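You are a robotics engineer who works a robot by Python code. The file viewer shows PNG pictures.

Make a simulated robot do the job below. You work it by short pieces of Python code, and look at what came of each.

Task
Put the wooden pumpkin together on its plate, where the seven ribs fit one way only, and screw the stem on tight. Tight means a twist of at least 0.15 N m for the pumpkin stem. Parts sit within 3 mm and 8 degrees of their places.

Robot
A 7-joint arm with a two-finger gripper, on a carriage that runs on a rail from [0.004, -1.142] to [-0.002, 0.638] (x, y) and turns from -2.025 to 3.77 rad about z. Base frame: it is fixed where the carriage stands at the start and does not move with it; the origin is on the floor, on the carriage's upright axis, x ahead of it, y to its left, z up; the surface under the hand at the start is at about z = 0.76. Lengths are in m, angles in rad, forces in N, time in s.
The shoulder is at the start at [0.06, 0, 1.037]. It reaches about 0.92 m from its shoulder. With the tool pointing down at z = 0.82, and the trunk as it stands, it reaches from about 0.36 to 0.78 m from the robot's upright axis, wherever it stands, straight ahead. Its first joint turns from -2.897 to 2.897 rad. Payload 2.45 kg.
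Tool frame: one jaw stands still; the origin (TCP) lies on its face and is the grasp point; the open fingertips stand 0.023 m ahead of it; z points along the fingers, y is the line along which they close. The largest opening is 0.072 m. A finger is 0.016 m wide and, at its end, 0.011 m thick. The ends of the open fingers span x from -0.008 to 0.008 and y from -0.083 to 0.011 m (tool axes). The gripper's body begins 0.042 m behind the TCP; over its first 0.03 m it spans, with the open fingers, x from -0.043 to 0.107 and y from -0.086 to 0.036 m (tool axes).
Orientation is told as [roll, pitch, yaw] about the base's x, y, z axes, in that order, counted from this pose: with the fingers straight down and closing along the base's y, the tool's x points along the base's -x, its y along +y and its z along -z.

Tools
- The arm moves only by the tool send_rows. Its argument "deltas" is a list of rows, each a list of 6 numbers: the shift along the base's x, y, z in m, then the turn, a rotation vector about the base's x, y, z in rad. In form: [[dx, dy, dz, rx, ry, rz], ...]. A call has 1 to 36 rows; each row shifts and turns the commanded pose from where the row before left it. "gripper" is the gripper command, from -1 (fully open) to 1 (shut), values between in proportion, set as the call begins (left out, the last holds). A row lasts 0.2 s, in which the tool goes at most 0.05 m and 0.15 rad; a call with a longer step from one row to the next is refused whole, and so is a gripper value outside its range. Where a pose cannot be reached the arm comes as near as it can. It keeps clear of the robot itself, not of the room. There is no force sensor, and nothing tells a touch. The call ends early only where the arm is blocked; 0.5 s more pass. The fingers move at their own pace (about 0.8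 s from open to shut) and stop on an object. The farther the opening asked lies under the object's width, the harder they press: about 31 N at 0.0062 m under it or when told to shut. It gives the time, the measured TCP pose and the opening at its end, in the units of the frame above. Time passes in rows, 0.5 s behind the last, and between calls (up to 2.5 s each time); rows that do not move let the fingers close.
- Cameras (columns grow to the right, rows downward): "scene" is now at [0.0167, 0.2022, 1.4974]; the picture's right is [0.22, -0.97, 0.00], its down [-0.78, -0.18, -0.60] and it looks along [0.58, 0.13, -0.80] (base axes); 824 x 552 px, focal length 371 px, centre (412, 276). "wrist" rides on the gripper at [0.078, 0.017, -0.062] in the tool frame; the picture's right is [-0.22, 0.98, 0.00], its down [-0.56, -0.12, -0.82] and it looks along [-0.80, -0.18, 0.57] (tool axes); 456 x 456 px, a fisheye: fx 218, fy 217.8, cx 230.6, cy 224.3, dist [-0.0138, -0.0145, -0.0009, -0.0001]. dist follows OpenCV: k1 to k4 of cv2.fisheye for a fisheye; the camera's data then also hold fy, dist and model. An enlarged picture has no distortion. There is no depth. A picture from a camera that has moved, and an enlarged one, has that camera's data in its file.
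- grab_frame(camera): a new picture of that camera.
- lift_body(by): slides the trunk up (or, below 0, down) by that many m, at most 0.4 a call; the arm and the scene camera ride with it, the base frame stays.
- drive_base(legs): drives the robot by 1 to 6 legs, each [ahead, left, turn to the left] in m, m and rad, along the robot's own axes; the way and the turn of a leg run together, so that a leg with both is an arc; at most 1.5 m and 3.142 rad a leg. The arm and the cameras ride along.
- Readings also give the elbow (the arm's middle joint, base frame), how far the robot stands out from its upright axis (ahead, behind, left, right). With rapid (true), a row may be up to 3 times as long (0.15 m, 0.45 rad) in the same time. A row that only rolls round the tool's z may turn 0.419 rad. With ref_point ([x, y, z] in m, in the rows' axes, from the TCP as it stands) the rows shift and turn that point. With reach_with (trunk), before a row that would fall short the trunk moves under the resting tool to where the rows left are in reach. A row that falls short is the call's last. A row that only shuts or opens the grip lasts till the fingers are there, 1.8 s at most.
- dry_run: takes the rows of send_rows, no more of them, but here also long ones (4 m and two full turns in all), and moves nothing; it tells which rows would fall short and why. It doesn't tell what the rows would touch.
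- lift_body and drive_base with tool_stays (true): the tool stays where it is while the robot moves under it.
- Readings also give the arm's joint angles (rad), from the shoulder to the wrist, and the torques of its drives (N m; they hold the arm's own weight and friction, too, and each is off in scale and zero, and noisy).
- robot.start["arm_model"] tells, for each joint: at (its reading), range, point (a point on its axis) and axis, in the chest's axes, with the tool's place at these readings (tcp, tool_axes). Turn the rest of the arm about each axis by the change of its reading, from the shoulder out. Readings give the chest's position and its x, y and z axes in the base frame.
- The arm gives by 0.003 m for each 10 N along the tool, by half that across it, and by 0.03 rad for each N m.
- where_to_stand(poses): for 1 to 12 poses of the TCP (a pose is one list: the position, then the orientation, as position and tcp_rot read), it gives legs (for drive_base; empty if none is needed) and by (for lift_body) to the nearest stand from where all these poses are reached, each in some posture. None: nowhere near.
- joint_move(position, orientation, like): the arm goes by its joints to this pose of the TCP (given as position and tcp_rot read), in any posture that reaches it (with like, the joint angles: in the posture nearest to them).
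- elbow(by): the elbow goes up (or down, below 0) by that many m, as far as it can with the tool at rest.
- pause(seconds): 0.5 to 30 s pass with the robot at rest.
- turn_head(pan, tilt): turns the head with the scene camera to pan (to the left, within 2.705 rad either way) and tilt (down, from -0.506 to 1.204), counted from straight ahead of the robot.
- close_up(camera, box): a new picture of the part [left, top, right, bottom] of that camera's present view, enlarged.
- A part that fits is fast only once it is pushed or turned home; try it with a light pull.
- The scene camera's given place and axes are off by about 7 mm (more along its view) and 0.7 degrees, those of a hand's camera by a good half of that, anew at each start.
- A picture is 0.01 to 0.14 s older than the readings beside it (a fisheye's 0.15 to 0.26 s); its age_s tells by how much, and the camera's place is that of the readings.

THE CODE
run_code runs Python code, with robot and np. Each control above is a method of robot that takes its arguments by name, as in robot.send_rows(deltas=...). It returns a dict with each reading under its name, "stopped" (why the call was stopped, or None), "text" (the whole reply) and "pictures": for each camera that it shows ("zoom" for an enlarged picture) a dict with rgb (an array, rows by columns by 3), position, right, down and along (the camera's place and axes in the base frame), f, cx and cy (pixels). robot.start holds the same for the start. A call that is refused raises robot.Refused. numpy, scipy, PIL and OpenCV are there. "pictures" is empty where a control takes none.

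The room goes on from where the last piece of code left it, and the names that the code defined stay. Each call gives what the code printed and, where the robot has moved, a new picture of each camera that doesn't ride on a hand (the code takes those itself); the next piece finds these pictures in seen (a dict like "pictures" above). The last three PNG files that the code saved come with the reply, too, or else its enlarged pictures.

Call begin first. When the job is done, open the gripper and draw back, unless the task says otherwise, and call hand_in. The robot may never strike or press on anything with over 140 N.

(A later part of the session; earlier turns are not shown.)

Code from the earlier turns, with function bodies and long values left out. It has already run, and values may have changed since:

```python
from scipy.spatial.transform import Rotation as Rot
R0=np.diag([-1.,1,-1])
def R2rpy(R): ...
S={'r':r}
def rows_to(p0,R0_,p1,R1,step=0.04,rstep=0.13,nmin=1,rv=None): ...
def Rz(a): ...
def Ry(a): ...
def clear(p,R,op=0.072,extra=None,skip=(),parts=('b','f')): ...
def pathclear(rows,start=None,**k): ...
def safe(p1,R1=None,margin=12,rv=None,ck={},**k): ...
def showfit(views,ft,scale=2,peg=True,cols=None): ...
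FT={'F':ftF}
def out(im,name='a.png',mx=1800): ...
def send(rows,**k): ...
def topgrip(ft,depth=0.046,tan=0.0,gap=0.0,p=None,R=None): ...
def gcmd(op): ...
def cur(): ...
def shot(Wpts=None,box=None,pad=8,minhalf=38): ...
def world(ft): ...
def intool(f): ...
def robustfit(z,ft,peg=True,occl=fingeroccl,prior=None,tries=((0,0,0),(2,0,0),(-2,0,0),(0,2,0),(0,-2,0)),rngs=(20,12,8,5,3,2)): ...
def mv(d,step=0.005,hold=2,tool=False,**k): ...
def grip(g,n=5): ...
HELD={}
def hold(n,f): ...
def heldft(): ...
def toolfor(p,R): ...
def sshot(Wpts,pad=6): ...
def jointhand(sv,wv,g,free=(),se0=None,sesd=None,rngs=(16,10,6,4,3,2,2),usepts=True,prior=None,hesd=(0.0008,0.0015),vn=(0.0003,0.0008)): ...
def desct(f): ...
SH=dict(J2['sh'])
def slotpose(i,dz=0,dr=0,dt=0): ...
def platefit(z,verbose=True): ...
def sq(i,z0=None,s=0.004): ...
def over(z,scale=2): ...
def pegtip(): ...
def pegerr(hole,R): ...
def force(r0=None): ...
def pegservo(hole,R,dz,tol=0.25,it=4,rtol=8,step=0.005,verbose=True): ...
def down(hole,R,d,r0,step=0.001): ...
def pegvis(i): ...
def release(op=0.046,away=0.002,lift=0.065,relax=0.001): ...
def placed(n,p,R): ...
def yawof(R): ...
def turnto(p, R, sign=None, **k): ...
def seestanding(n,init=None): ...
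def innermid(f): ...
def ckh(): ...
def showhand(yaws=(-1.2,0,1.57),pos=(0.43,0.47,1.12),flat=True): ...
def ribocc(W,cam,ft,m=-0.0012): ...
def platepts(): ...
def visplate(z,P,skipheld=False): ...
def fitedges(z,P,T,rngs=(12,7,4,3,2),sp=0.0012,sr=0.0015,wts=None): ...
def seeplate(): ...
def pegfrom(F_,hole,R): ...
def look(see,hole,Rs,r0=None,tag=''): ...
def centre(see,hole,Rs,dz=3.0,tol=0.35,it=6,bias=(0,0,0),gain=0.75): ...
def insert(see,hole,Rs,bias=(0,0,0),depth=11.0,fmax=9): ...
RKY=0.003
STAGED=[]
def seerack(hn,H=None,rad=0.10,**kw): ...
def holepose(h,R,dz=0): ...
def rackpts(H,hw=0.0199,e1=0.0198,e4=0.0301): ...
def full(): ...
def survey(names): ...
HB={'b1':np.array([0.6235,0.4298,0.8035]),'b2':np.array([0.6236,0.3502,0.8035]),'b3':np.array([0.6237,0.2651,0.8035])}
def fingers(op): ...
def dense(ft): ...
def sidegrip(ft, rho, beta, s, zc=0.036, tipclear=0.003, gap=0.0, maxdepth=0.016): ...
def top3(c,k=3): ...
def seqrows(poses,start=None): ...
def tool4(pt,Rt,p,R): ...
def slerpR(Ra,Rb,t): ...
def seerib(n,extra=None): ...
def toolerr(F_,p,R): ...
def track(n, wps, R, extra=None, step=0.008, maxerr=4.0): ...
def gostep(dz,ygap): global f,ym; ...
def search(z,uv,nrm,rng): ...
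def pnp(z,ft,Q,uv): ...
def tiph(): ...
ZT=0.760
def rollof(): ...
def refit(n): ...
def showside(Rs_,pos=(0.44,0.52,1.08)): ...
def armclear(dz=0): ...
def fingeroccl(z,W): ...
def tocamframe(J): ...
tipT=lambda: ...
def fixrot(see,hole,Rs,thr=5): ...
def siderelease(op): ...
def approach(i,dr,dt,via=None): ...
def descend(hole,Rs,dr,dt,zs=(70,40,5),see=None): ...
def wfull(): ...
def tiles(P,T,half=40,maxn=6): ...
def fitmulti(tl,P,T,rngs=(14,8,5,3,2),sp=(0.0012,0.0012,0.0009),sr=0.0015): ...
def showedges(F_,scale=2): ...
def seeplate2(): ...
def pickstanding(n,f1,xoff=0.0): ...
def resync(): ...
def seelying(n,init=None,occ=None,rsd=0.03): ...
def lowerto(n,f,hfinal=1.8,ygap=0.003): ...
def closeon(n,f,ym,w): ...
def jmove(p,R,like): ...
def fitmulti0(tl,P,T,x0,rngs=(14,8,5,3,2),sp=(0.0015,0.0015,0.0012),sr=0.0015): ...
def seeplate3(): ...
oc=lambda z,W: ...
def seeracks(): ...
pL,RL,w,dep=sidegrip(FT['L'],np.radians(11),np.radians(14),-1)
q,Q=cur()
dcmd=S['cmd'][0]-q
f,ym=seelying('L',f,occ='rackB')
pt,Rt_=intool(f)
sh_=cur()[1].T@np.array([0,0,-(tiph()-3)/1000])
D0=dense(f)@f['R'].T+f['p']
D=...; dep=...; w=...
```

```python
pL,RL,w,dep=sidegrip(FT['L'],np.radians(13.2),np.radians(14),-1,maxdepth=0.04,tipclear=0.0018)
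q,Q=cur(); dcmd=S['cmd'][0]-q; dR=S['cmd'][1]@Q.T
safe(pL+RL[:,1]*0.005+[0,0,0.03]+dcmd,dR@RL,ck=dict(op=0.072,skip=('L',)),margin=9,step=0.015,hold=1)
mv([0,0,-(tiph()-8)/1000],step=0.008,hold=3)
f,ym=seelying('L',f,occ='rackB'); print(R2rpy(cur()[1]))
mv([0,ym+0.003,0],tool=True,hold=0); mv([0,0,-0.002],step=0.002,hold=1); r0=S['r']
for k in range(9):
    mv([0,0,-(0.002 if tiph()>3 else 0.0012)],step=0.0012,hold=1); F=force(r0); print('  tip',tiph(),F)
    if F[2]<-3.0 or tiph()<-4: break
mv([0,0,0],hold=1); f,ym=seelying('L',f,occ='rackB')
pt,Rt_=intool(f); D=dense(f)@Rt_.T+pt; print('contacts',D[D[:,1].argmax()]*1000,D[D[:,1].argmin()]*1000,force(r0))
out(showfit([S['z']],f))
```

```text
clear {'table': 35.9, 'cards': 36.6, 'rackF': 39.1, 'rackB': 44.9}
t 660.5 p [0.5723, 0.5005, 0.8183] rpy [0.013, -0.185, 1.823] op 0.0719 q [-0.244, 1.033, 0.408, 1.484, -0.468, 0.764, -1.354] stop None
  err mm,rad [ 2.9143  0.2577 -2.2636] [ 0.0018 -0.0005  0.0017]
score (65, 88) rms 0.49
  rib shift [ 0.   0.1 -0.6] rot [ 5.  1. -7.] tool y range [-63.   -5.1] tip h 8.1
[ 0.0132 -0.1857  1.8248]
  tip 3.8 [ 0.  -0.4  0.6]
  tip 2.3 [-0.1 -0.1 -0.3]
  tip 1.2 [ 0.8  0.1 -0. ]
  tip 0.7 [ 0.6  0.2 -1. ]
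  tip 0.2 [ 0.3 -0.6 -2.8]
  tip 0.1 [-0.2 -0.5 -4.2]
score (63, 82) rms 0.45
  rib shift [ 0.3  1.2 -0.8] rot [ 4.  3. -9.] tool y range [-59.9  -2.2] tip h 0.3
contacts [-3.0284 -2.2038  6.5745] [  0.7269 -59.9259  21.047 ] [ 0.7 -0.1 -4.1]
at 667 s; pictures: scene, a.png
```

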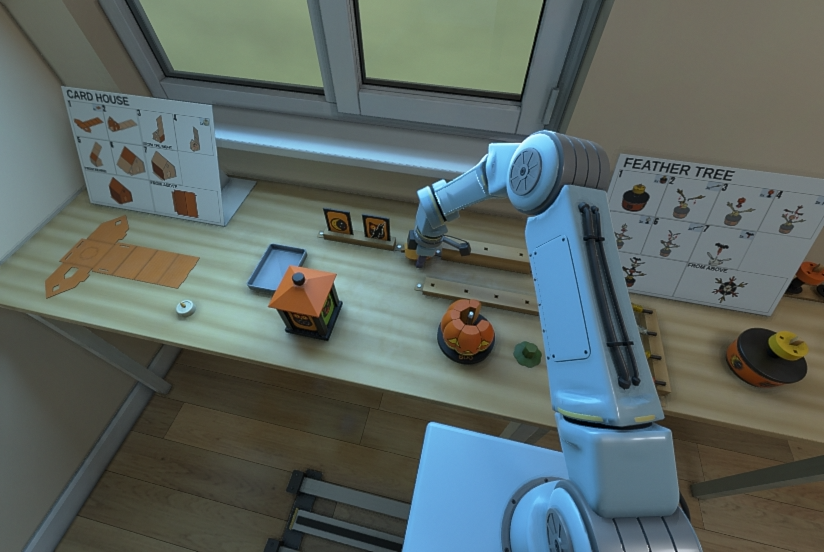

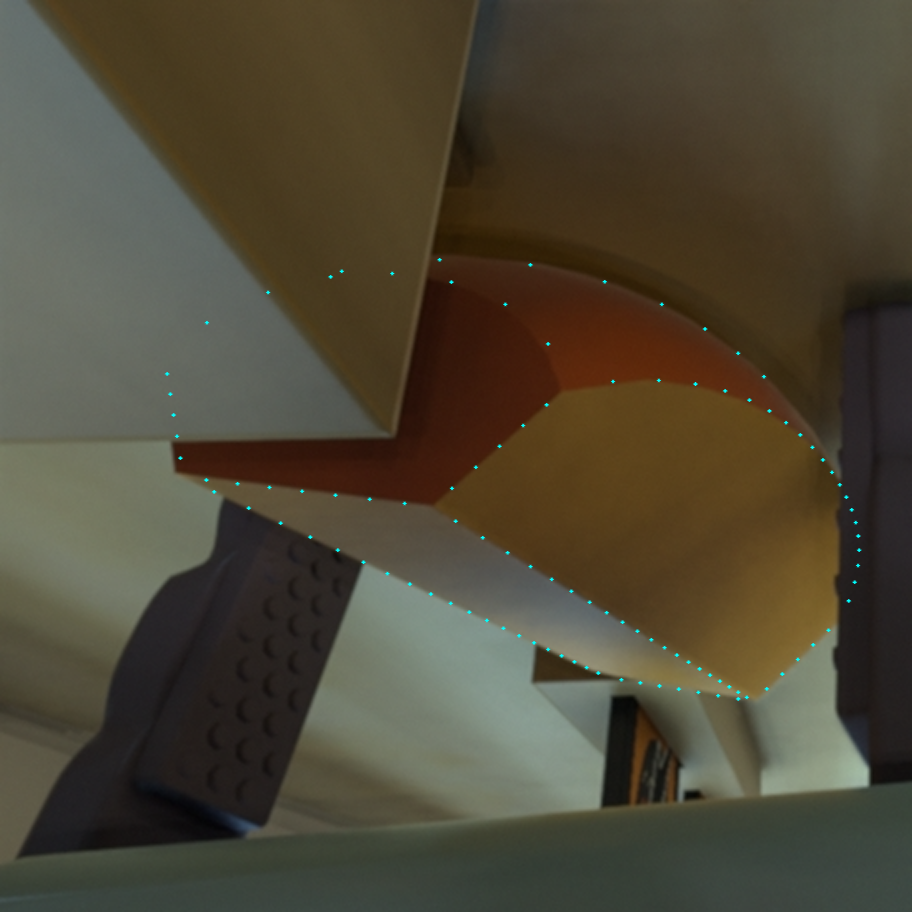

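```python
mv([0,0,0.0018],hold=1); print(tiph(),force(r0))
mv([0,ym+0.0008,0],tool=True,hold=1); print(tiph(),force(r0)); grip(gcmd(w+0.005),3); grip(gcmd(w-0.003),3); grip(1.0,3); print(tiph(),force(r0))
z=shot(world(f),pad=12); g_=robustfit(z,f,occl=oc,rngs=(24,16,10,6,3,2)); hold('L',g_)
D=dense(g_)@HELD['Rt'].T+HELD['pt']; print('contacts',D[D[:,1].argmax()]*1000,D[D[:,1].argmin()]*1000,'roll',rollof())
out(showfit([z],g_))
```

```text
0.2 [ 1.1  0.1 -1.3]
0.4 [ 1.8  0.3 -3. ]
opening 0.0632
opening 0.0569
opening 0.0565
0.0 [-0.6 -0.6 -1.6]
score (68, 82) rms 0.39
contacts [-0.8936 -0.3189  5.9902] [ -1.8915 -57.9956  22.0017] roll -165.1110959167622
at 671 s; pictures: scene, a.png
```

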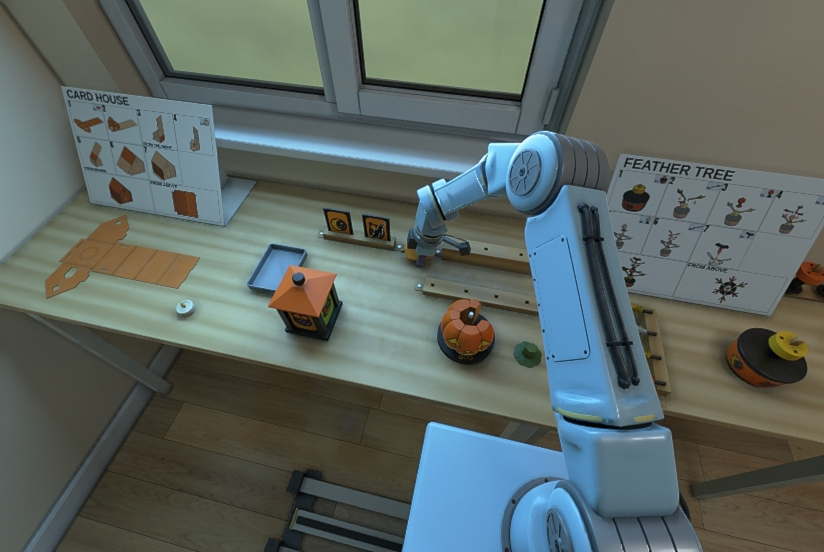

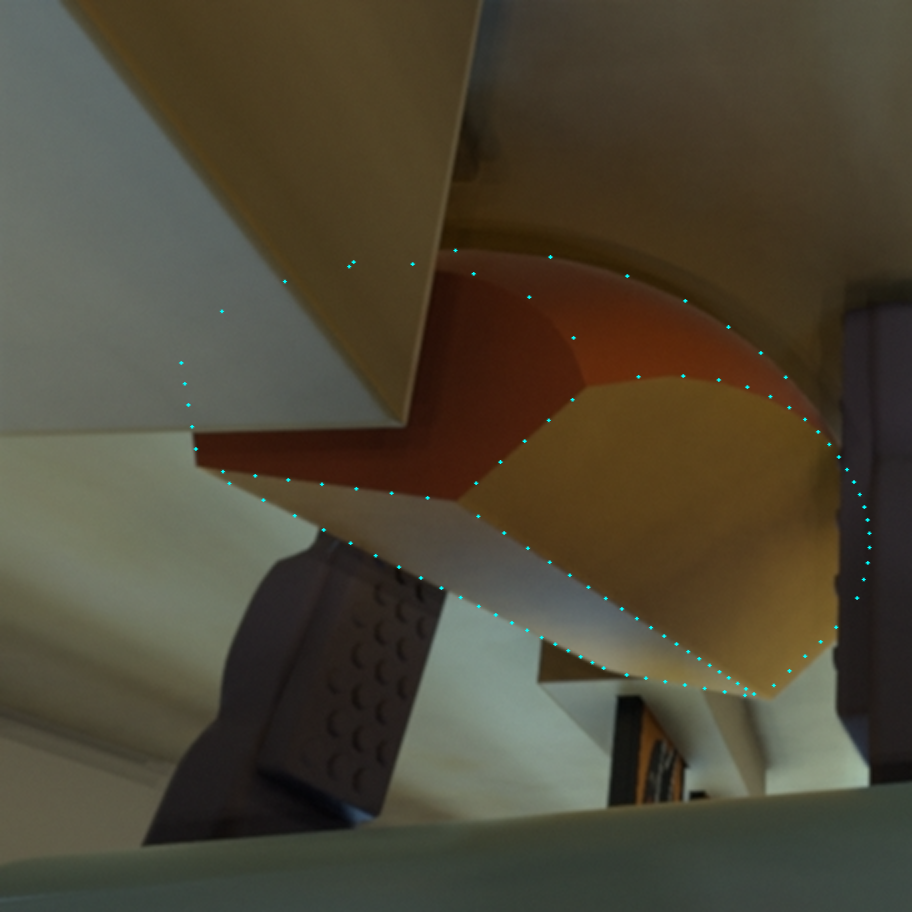

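```python
mv([0,0,0.007],step=0.0025,hold=2); print(S['r']['opening'],tiph())
box=None
za=shot(world(heldft()),pad=12); ga=robustfit(za,heldft(),occl=oc,rngs=(16,10,6,3,2))
r=robot.pause(seconds=5); S['r']=r; print(r['opening'])
zb=shot(world(heldft()),pad=12); gb=robustfit(zb,heldft(),occl=oc,rngs=(16,10,6,3,2))
for g_ in (ga,gb):
    pt,Rt_=intool(g_); D=dense(g_)@Rt_.T+pt; print('contacts',D[D[:,1].argmax()]*1000,D[D[:,1].argmin()]*1000,np.round(Rot.from_matrix(Rt_@HELD['Rt'].T).as_rotvec()*1000))
out(np.hstack([showfit([za],heldft()),showfit([zb],heldft())]))
```

```text
0.0565 5.6
score (72, 85) rms 0.39
0.0565
score (73, 85) rms 0.36
contacts [-0.8245 -0.1115  5.8791] [ -2.0431 -57.7517  22.0061] [-2. -2. -3.]
contacts [-0.7844 -0.071   5.75  ] [ -2.013  -57.6979  21.9238] [-3. -2. -3.]
at 677 s; pictures: scene, a.png
```

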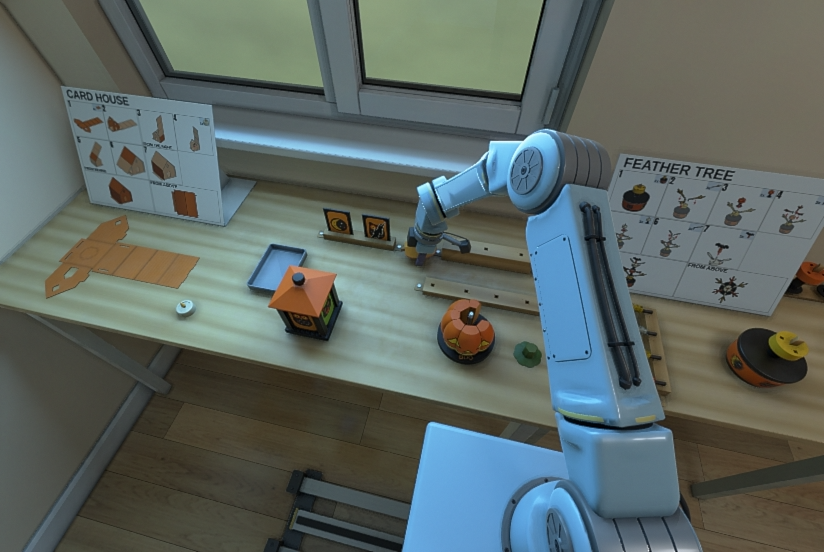

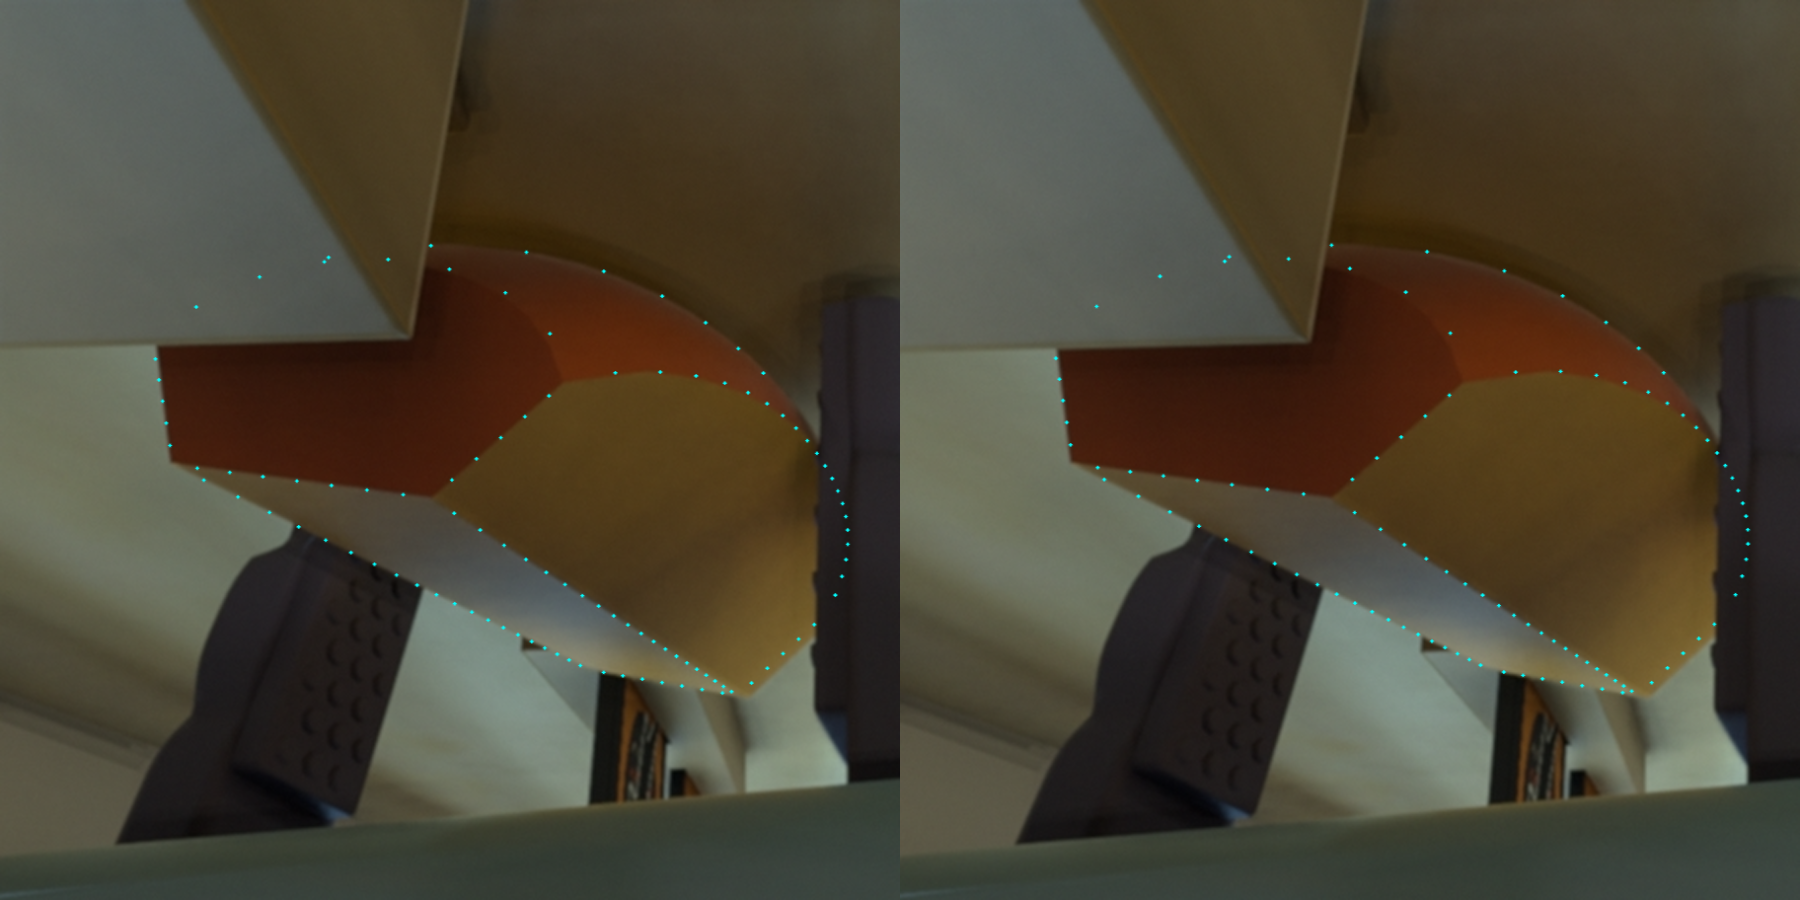

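```python
hold('L',gb)
mv([0,0.002,0.06],step=0.012,hold=0); mv([-0.02,0,0.07],step=0.02,hold=1); print(S['r']['opening'])
def showside(Rs_,pos=(0.44,0.52,1.08)):
    sv=[]
    for R_ in Rs_:
        safe(pos,R_,ck=ckh(),hold=2,quiet=True,step=0.03,rstep=0.1); sv.append(sshot(world(heldft())))
    zi,_=refit(HELD['n']); ft=FT[HELD['n']]; g=dict(p=HELD['pt'],R=HELD['Rt'],a=ft['a'],sh=SH); desct(g)
    J=jointhand(sv,[zi],g,usepts=False,sesd=np.array([1,1,1,1,1,1])*0.001,hesd=(0.001,0.002),vn=(0.0006,0.0015),rngs=(14,10,6,4,3,2,2)); desct(J); print(J['EE'][:,:3].ravel()*1000)
    out(showfit(J['tv'],J,scale=1,cols=2)); HELD['pt'],HELD['Rt']=J['p'],J['R']; print('roll',rollof(),S['r']['opening']); return J
J=showside([Ry(0.75)@Rz(a)@R0 for a in (2.4,1.57,0.7)])
D=dense(J)@J['R'].T+J['p']; print('contacts',D[D[:,1].argmax()]*1000,D[D[:,1].argmin()]*1000)
```

```text
0.0565
  clear {'cards': 63.7, 'rackB': 114.6, 'sill': 117.1, 'lantern': 124.3}
  clear {'lantern': 142.2, 'wall': 192.0, 'S3': 192.4, 'S1': 197.8}
  clear {'lantern': 152.0, 'S3': 185.0, 'S1': 189.9, 'wall': 192.0}
score (59, 88) rms 0.42
moved [ 14.  -4. -17.]
roll -165.9980806033416
inner top [ 36.3569 -33.6567 -19.0816] inner bottom [-38.3985 -33.7054  -0.51  ] peg tip [-45.8176 -30.2991  15.4375] rot mrad [-1181.387   -923.7383  1511.5615]
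n [68, 90, 60, 68] rms 0.48 {} sd [0.64 0.49 0.78] [1.8 1.3 2. ] 
 se [-2.1896  4.1105  1.0474 -7.9345  0.8011  2.2679] dh [ 0.3321  0.0149 -0.1259 -0.2851  1.0001 -0.0095]
inner top [ 36.1433 -34.6106 -18.751 ] inner bottom [-38.6913 -34.3769  -0.5027] peg tip [-46.1885 -30.5713  15.3175] rot mrad [-1203.1516  -911.0907  1528.1607]
[-0.0914 -0.0996 -0.3211 -0.423  -0.1691 -0.1313  0.7105  0.0074  0.3251]
roll -164.49115031797552 0.0565
contacts [-2.5427  0.4734  5.5651] [  1.0651 -56.9824  21.0961]
at 687 s; pictures: scene, a.png
```

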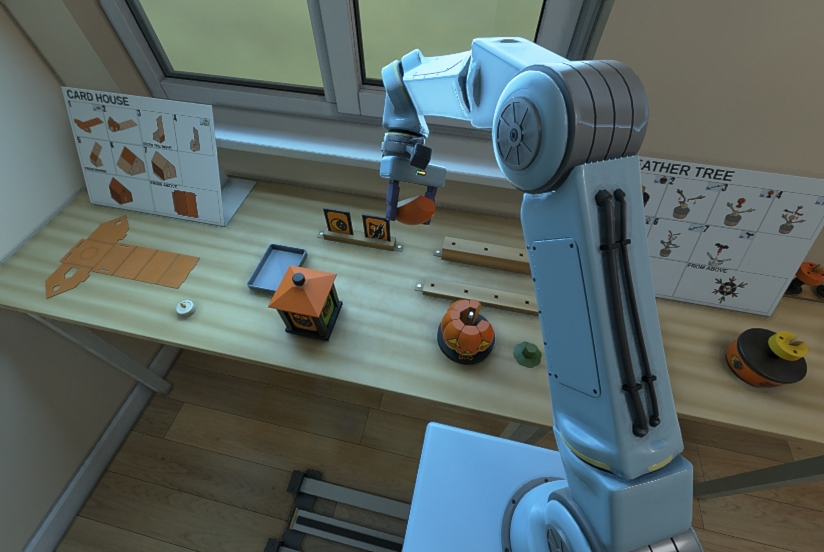

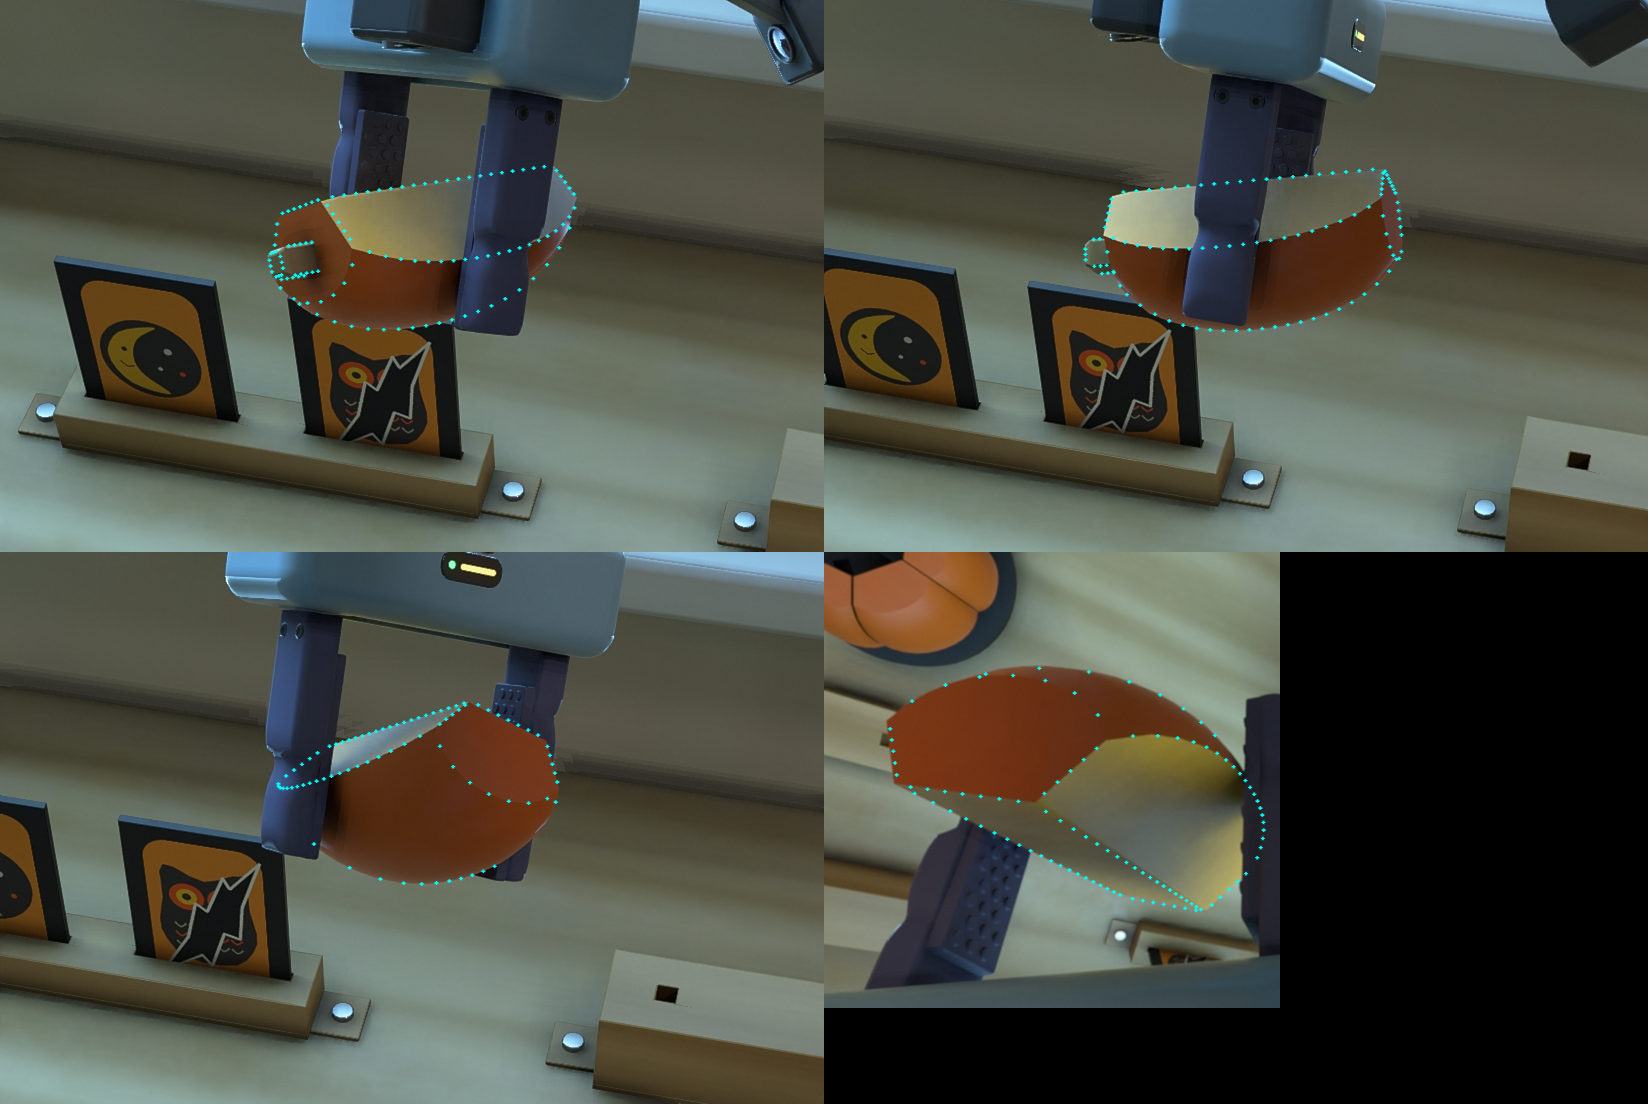

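```python
HELD['pt'],HELD['Rt']=tocamframe(J)
for hn in HB:
    for k in (-1,0):
        Rs=Rz(RKY+k*np.pi/2); p0_,R0_=toolfor(*holepose(HB[hn],Rs,0.0))
        print(hn,k,np.round(p0_,3),np.round(R0_[:,2],2),'wrist',np.round(p0_-0.185*R0_[:,2],3),top3(clear(p0_,R0_,op=0.07),3))
hole=HB['b3']; Rs=Rz(RKY-np.pi/2)
pi_,Ri_=toolfor(*holepose(hole,Rs,0.019))
safe([0.55,0.36,1.05],Rz(0.3)@R0,ck=ckh(),quiet=True,step=0.03,rstep=0.1); print(S['r']['joint angles'])
pc,Rc=S['cmd']; rows=rows_to(pc,Rc,pi_+[0,0,0.16],Ri_); print(pathclear(rows,**ckh())); 
print(robot.dry_run(deltas=rows+[[0,0,-0.045,0,0,0]]*4)['text'])
```

```text
b1 -1 [0.593 0.425 0.841] [ 0.26 -0.94 -0.24] wrist [0.544 0.598 0.885] {'cards': 3.2, 'rackB': 24.8, 'rackF': 45.1}
b1 0 [0.628 0.399 0.841] [ 0.94  0.26 -0.24] wrist [0.455 0.351 0.885] {'F': -9.8, 'S3': -4.6, 'rod': 3.3}
b2 -1 [0.593 0.346 0.841] [ 0.26 -0.94 -0.24] wrist [0.544 0.519 0.885] {'rackB': 9.2, 'cards': 25.6, 'rackF': 45.2}
b2 0 [0.628 0.319 0.841] [ 0.94  0.26 -0.24] wrist [0.455 0.271 0.885] {'Rr': 18.6, 'rackB': 22.4, 'F': 24.4}
b3 -1 [0.593 0.261 0.841] [ 0.26 -0.94 -0.24] wrist [0.544 0.434 0.885] {'rackB': 9.2, 'rackF': 45.3, 'table': 49.3}
b3 0 [0.628 0.234 0.841] [ 0.94  0.26 -0.24] wrist [0.455 0.186 0.885] {'tree': 14.1, 'rackB': 24.4, 'stem': 33.1}
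  clear {'sill': 168.2, 'S3': 179.5, 'lantern': 179.5, 'F': 184.5}
[-0.4, 0.497, -0.098, 1.653, -0.258, 1.159, -0.339]
{'sill': 105.6, 'board4': 133.0, 'board3': 133.4, 'board5': 142.0}
every row is in reach
at 689 s; pictures: scene
```

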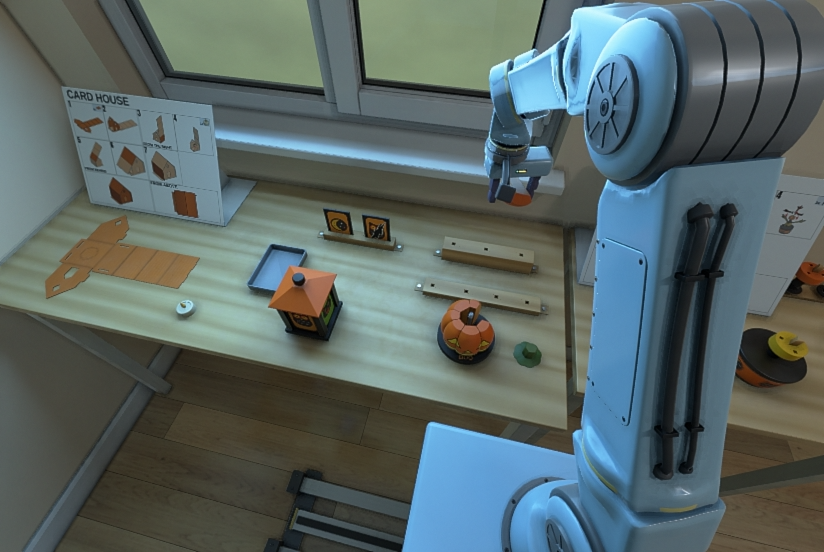

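```python
safe(pi_+[0,0,0.16],Ri_,rstep=0.09,ck=ckh(),hold=1); 
if armclear(-0.18)<0.02: raise RuntimeError('arm low')
safe(pi_+[0,0,0.06],Ri_,ck=ckh(),step=0.025,hold=1,quiet=True); armclear(-0.08); r0=S['r']
safe(pi_+[0,0,0.012],Ri_,ck=ckh(),margin=8,step=0.01,hold=2,quiet=True); armclear(-0.03); print(force(r0),S['r']['opening'])
S['x4']=np.zeros(6)
e,er=look(seeracks,hole,Rs); print(S['F']['x']*1000,S['F']['sd']*1000)
z=shot(world(heldft())); out(showfit([z],heldft()),'a.png'); out(showedges(S['F']),'b.png')
```

```text
clear {'sill': 105.6, 'board4': 133.0, 'board3': 133.4, 'board5': 142.0}
t 694.1 p [0.5963, 0.2619, 1.0156] rpy [-0.005, 1.327, 1.842] op 0.0565 q [-0.723, 0.834, -0.405, 1.695, -1.531, 1.494, -1.168] stop None
  err mm,rad [ 3.3741  1.3676 -4.5807] [0.0038 0.002  0.0027]
elbow [0.3137 0.395  1.2839] wrist [0.5488 0.4304 1.0602] {'S3': 36.5, 'rackB': 39.0, 'F': 47.5}
  clear {'rackB': 67.8, 'sill': 75.5, 'F': 92.8, 'S3': 94.6}
elbow [0.3516 0.4137 1.2172] wrist [0.5513 0.4308 0.9596] {'rackB': 37.1, 'S3': 44.8, 'rackF': 50.0}
  clear {'rackB': 19.8, 'S3': 63.9, 'table': 64.0, 'F': 64.6}
elbow [0.3664 0.4202 1.1811] wrist [0.5508 0.4301 0.9119] {'rackB': 39.3, 'S3': 48.1, 'rackF': 52.1}
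[ 0.2  0.  -1.4] 0.0565
 peg r,t,z [-2.96  4.   15.72] rot [ 1.1  1.7 -0.3] good 82/88 F None dz -3.6
[-1.4357  3.1935 -0.5487  0.2785  0.0198 -0.3228] [0.1703 0.2166 0.3467 1.4199 1.4672 0.9919]
at 697 s; pictures: scene, a.png, b.png
```

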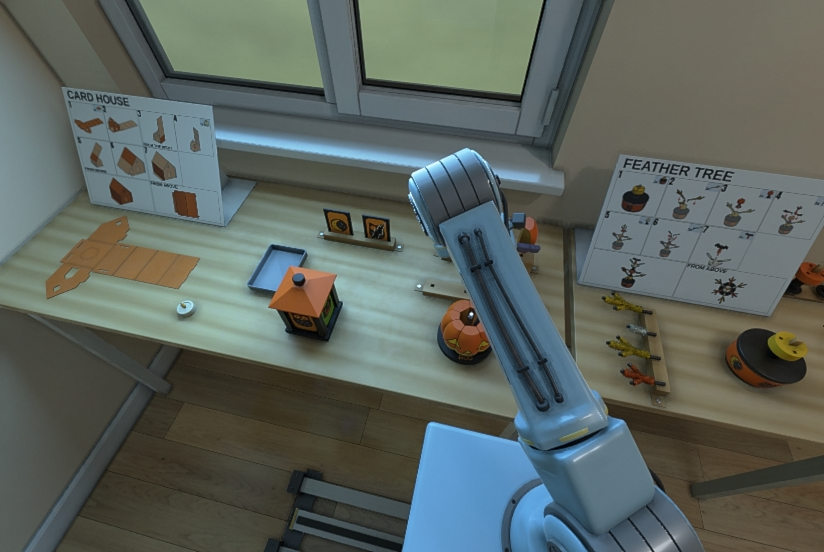

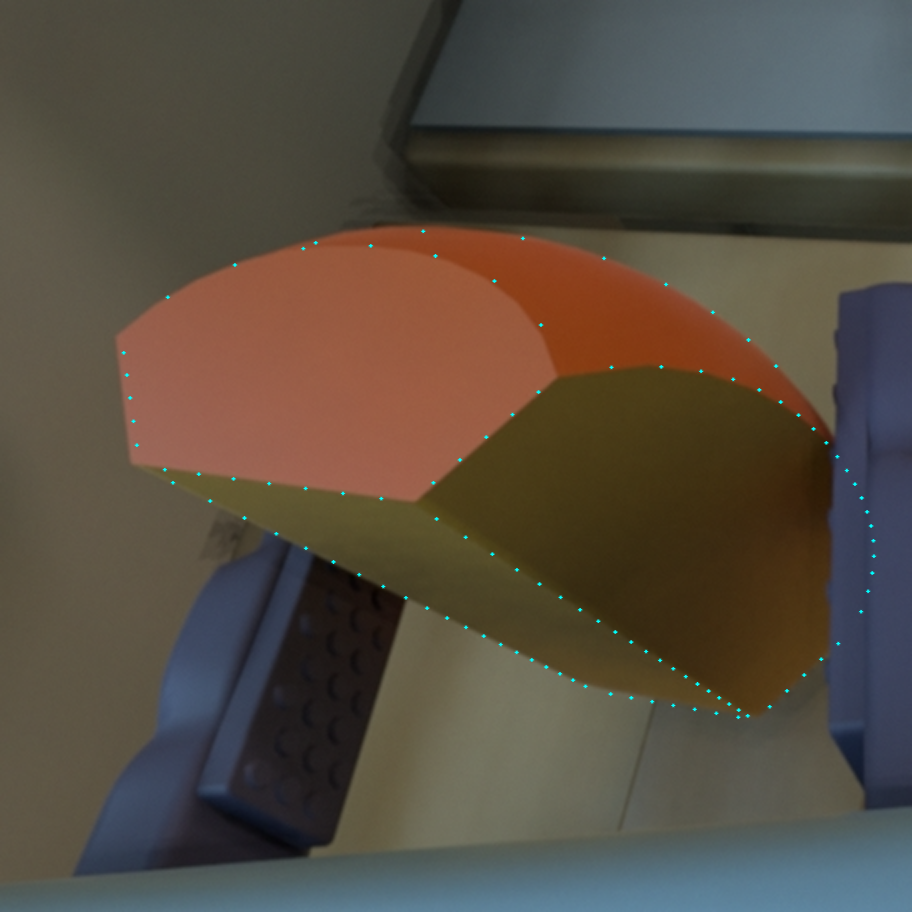

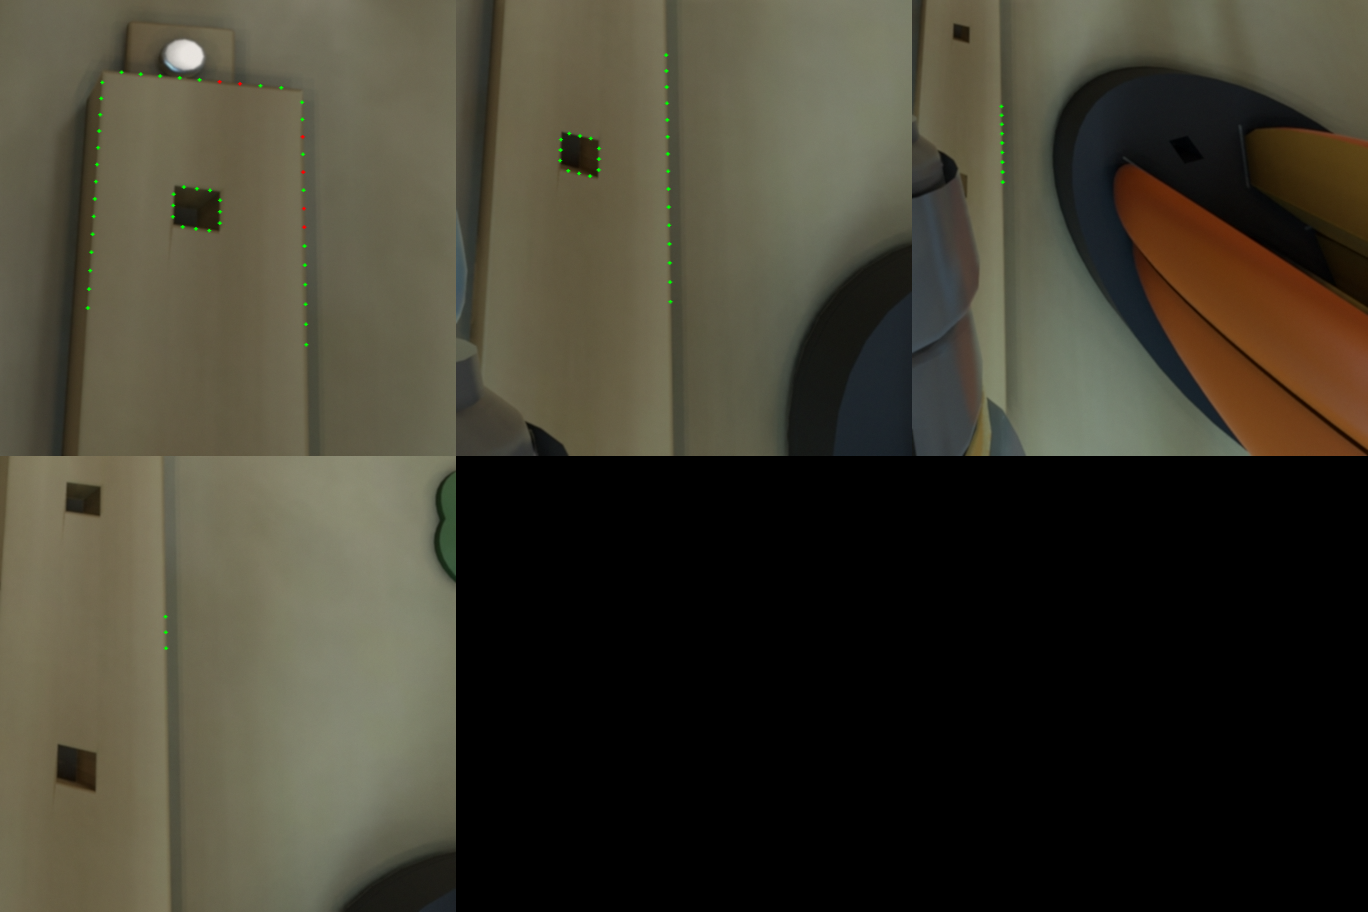

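```python
mv([-e[0]/1000*0.9,-e[1]/1000*0.9,-(e[2]-8)/1000],step=0.005,hold=1)
fixrot(seeracks,hole,Rs)
bs=(-0.15,0.35,0)
c_ok=centre(seeracks,hole,Rs,dz=4.5,bias=bs,it=7); print(c_ok)
if c_ok:
    mv([0,0,-0.001],hold=0)
    ok=insert(seeracks,hole,Rs,fmax=4,bias=bs,depth=9.7); print(ok)
z=shot(world(heldft())); out(showfit([z],heldft())); print(S['r']['opening'])
```

```text
r peg r,t,z [-0.65 -0.32  8.23] rot [ 0.9  2.6 -0.3] good 83/86 F None dz -3.6
c peg r,t,z [-0.65 -0.32  8.26] rot [ 0.9  2.6 -0.3] good 84/86 F None dz -3.6
c peg r,t,z [ 0.09 -0.08  5.06] rot [-0.3  2.2  0.8] good 84/86 F None dz -4.9
c peg r,t,z [ 0.1  -0.06  4.26] rot [-0.2  1.9  0.9] good 84/86 F None dz -4.4
c peg r,t,z [-0.07  1.04  4.28] rot [ 1.9  2.2 -0.1] good 84/86 F None dz -4.4
c peg r,t,z [0.01 0.69 4.29] rot [ 1.9  2.2 -0. ] good 85/86 F None dz -4.6
True
i peg r,t,z [0.03 0.6  4.6 ] rot [ 2.6 -0.3 -0.2] good 84/86 F None dz -3.9
i peg r,t,z [-0.07  0.65  2.58] rot [1.4 0.1 0.1] good 83/85 F [0. 0. 0.] dz -4.0
i peg r,t,z [-0.14  0.73  0.56] rot [0.7 3.  0.6] good 84/85 F [ 1.5  0.3 -0.7] dz -4.9
i peg r,t,z [ 0.06  0.77 -1.75] rot [ 1.   2.3 -0.6] good 85/86 F [ 0.8  0.1 -0.8] dz -4.5
i peg r,t,z [ 0.03  0.65 -4.48] rot [2.2 2.2 0.6] good 86/86 F [0.4 0.3 0.2] dz -5.1
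i peg r,t,z [-0.2   0.5  -6.55] rot [-0.3  0.3 -0.3] good 85/86 F [-0.9  1.5 -0.8] dz -4.1
i peg r,t,z [ -0.2    0.43 -10.46] rot [ 0.3 -0.4  0.4] good 87/87 F [-1.   0.5  0.6] dz -4.4
i peg r,t,z [ -0.08   0.49 -10.39] rot [ 2.4 -4.2 -0.7] good 87/87 F [-0.6  2.7 -3.3] dz -3.6
i peg r,t,z [ -0.2    0.5  -10.64] rot [ 1.3 -5.5 -0.4] good 87/87 F [-0.9  0.9 -6.2] dz -1.7
seated 1.8
True
0.0565
at 708 s; pictures: scene, a.png
```

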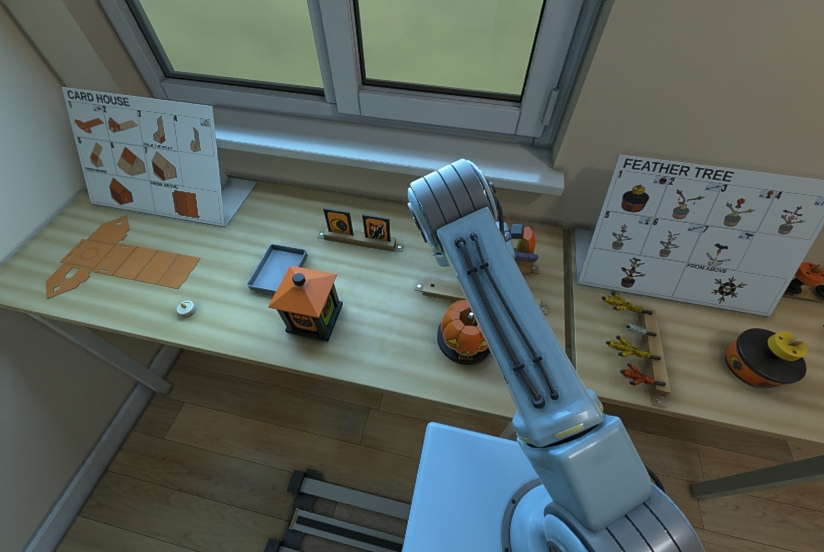

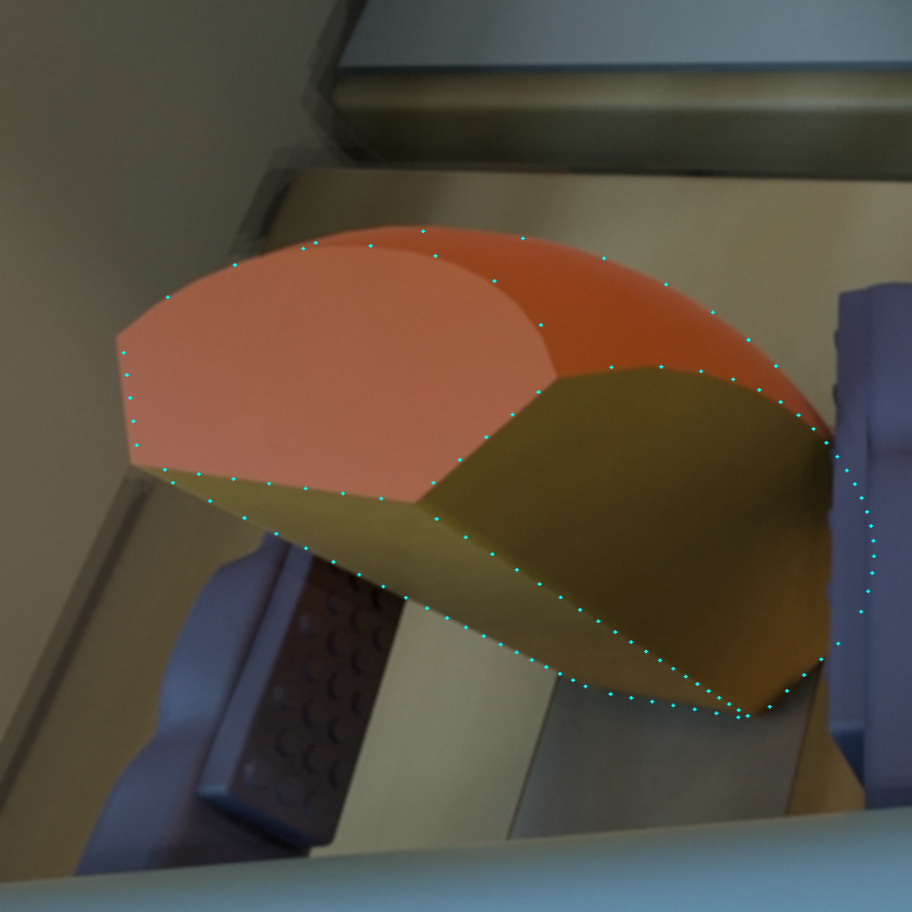

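```python
mv([0,0,0.002],hold=0); send([[0.]*6]*3,gripper=-1.0); print('opening',S['r']['opening'])
mv([0,0.005,0],tool=True,hold=1); mv([0,0,0.08],step=0.012,hold=0); mv([0,0,0.07],step=0.025,hold=1)
placed('L',*holepose(hole,Rs)); STAGED.append('L')
pg,Rg=topgrip(FT['L'],gap=0.003); print(pg,R2rpy(Rg))
safe([0.60,0.30,1.02],Rg,ck=dict(op=0.072),rstep=0.1)
mv([0,0,0.001],hold=2); resync()
safe(pg+[0,0,0.064],Rg,ck=dict(op=0.056),hold=3,margin=6,gripper=gcmd(0.056))
z,f1=seestanding('L'); out(showfit([z],f1,peg=False))
```

```text
opening 0.072
[0.6236 0.2821 0.8575] [0.    0.    0.003]
  clear {'sill': 87.5, 'L': 92.7, 'board4': 103.8, 'board3': 111.0}
t 717.8 p [0.6054, 0.3012, 1.0157] rpy [0.001, -0.001, 0.005] op 0.072 q [-0.298, 0.618, -0.155, 1.546, -0.208, 1.155, -0.211] stop None
  err mm,rad [ 5.4  1.2 -4.3] [ 0.001 -0.001  0.002]
resync [ 4.5514  1.557  -3.0545] [-0.0068 -0.8273  0.4358]
  clear {'L': 18.2, 'sill': 79.7, 'board3': 84.2, 'board2': 87.7}
t 719.8 p [0.6231, 0.2826, 0.9184] rpy [0.003, -0.001, 0.005] op 0.056 q [-0.243, 0.78, -0.129, 1.566, -0.12, 0.937, -0.195] stop None
  err mm,rad [-0.5487  0.4926 -3.1277] [ 0.003 -0.001  0.002]
score (66, 87) rms 0.42
inner top [-0.9889 -4.1841 38.7971] inner bottom [ -0.9786  -4.227  115.8248] peg tip [ -0.9564 -18.3406 126.86  ] rot mrad [0.5573 0.1327 1.4728]
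at 720 s; pictures: scene, a.png
```

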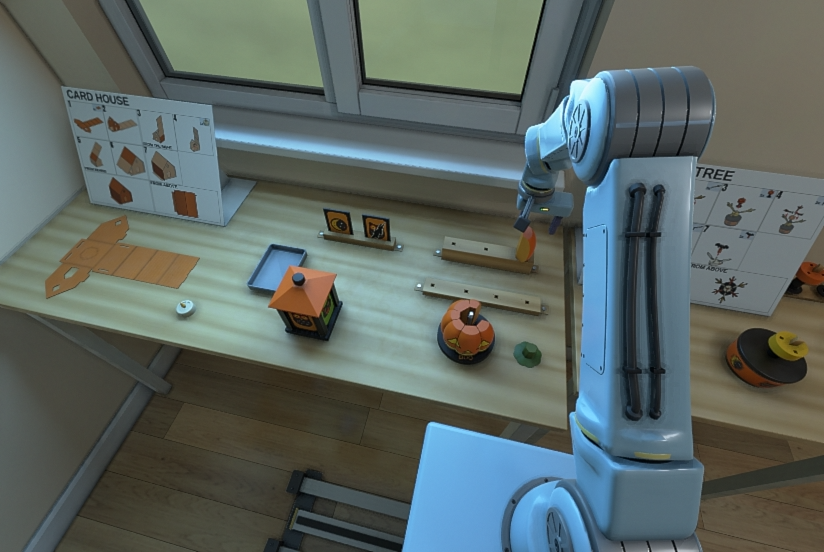

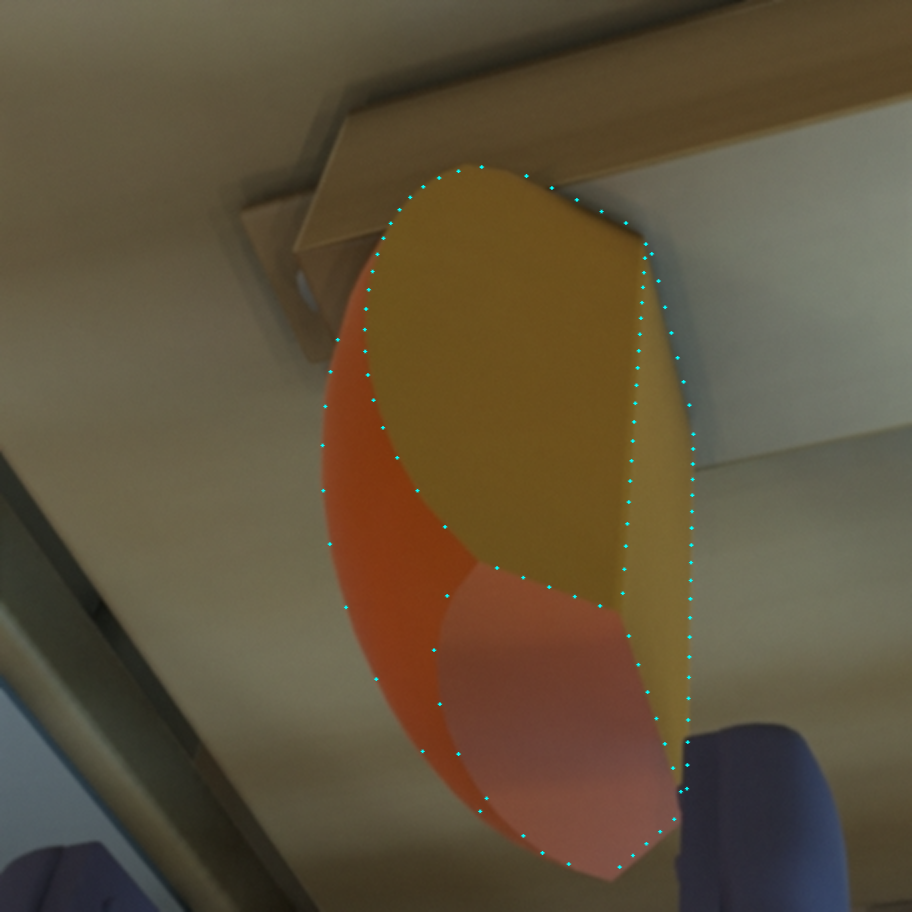

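```python
pickstanding('L',f1,xoff=0.0)
STAGED.remove('L'); r0=S['r']
mv([0,0,0.018],step=0.004,hold=1); print(force(r0),S['r']['opening'])
mv([0,0,0.09],step=0.025,hold=0)
J=showhand(yaws=(1.57,0.4))
```

```text
score (54, 68) rms 0.43
inner top [ -0.0616  -1.9044 -21.498 ] inner bottom [-0.0686 -1.7537 55.5296] peg tip [  0.1083 -15.8384  66.6002] rot mrad [-1.9573 -0.0779 12.6077]
opening 0.0422
opening 0.0364
score (57, 63) rms 0.37
inner top [  0.033    0.2566 -23.3962] inner bottom [ 0.2556  0.3801 53.6311] peg tip [  0.4939 -13.7081  64.6961] rot mrad [-1.5811  2.9008 14.6283]
[ 2.1 -1.1 -0.4] 0.0364
  clear {'sill': 93.4, 'board4': 101.5, 'rackB': 104.4, 'board3': 109.4}
  clear {'S1': 205.4, 'S3': 206.7, 'B': 209.3, 'rod': 209.4}
inner top [  0.033    0.2566 -23.3962] inner bottom [ 0.2556  0.3801 53.6311] peg tip [  0.4939 -13.7081  64.6961] rot mrad [-1.5811  2.9008 14.6283]
n [117, 99, 71] rms 0.57 {} sd [0.23 0.18 0.23] [1.3 1.6 2.1] 
 se [-1.4737  3.9083  0.484  -7.7286  1.1926  1.8422] dh [-0.0542  0.0937  0.0232 -0.0129  0.1275  0.02  ]
inner top [  0.0014   0.5423 -23.3446] inner bottom [ 0.084   0.292  53.6827] peg tip [  0.1784 -13.8511  64.6798] rot mrad [3.2532 1.0637 5.8535]
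[ 0.0063  0.2073  0.1654  0.1947 -0.2017 -0.4979]
at 733 s; pictures: scene, a.png
```

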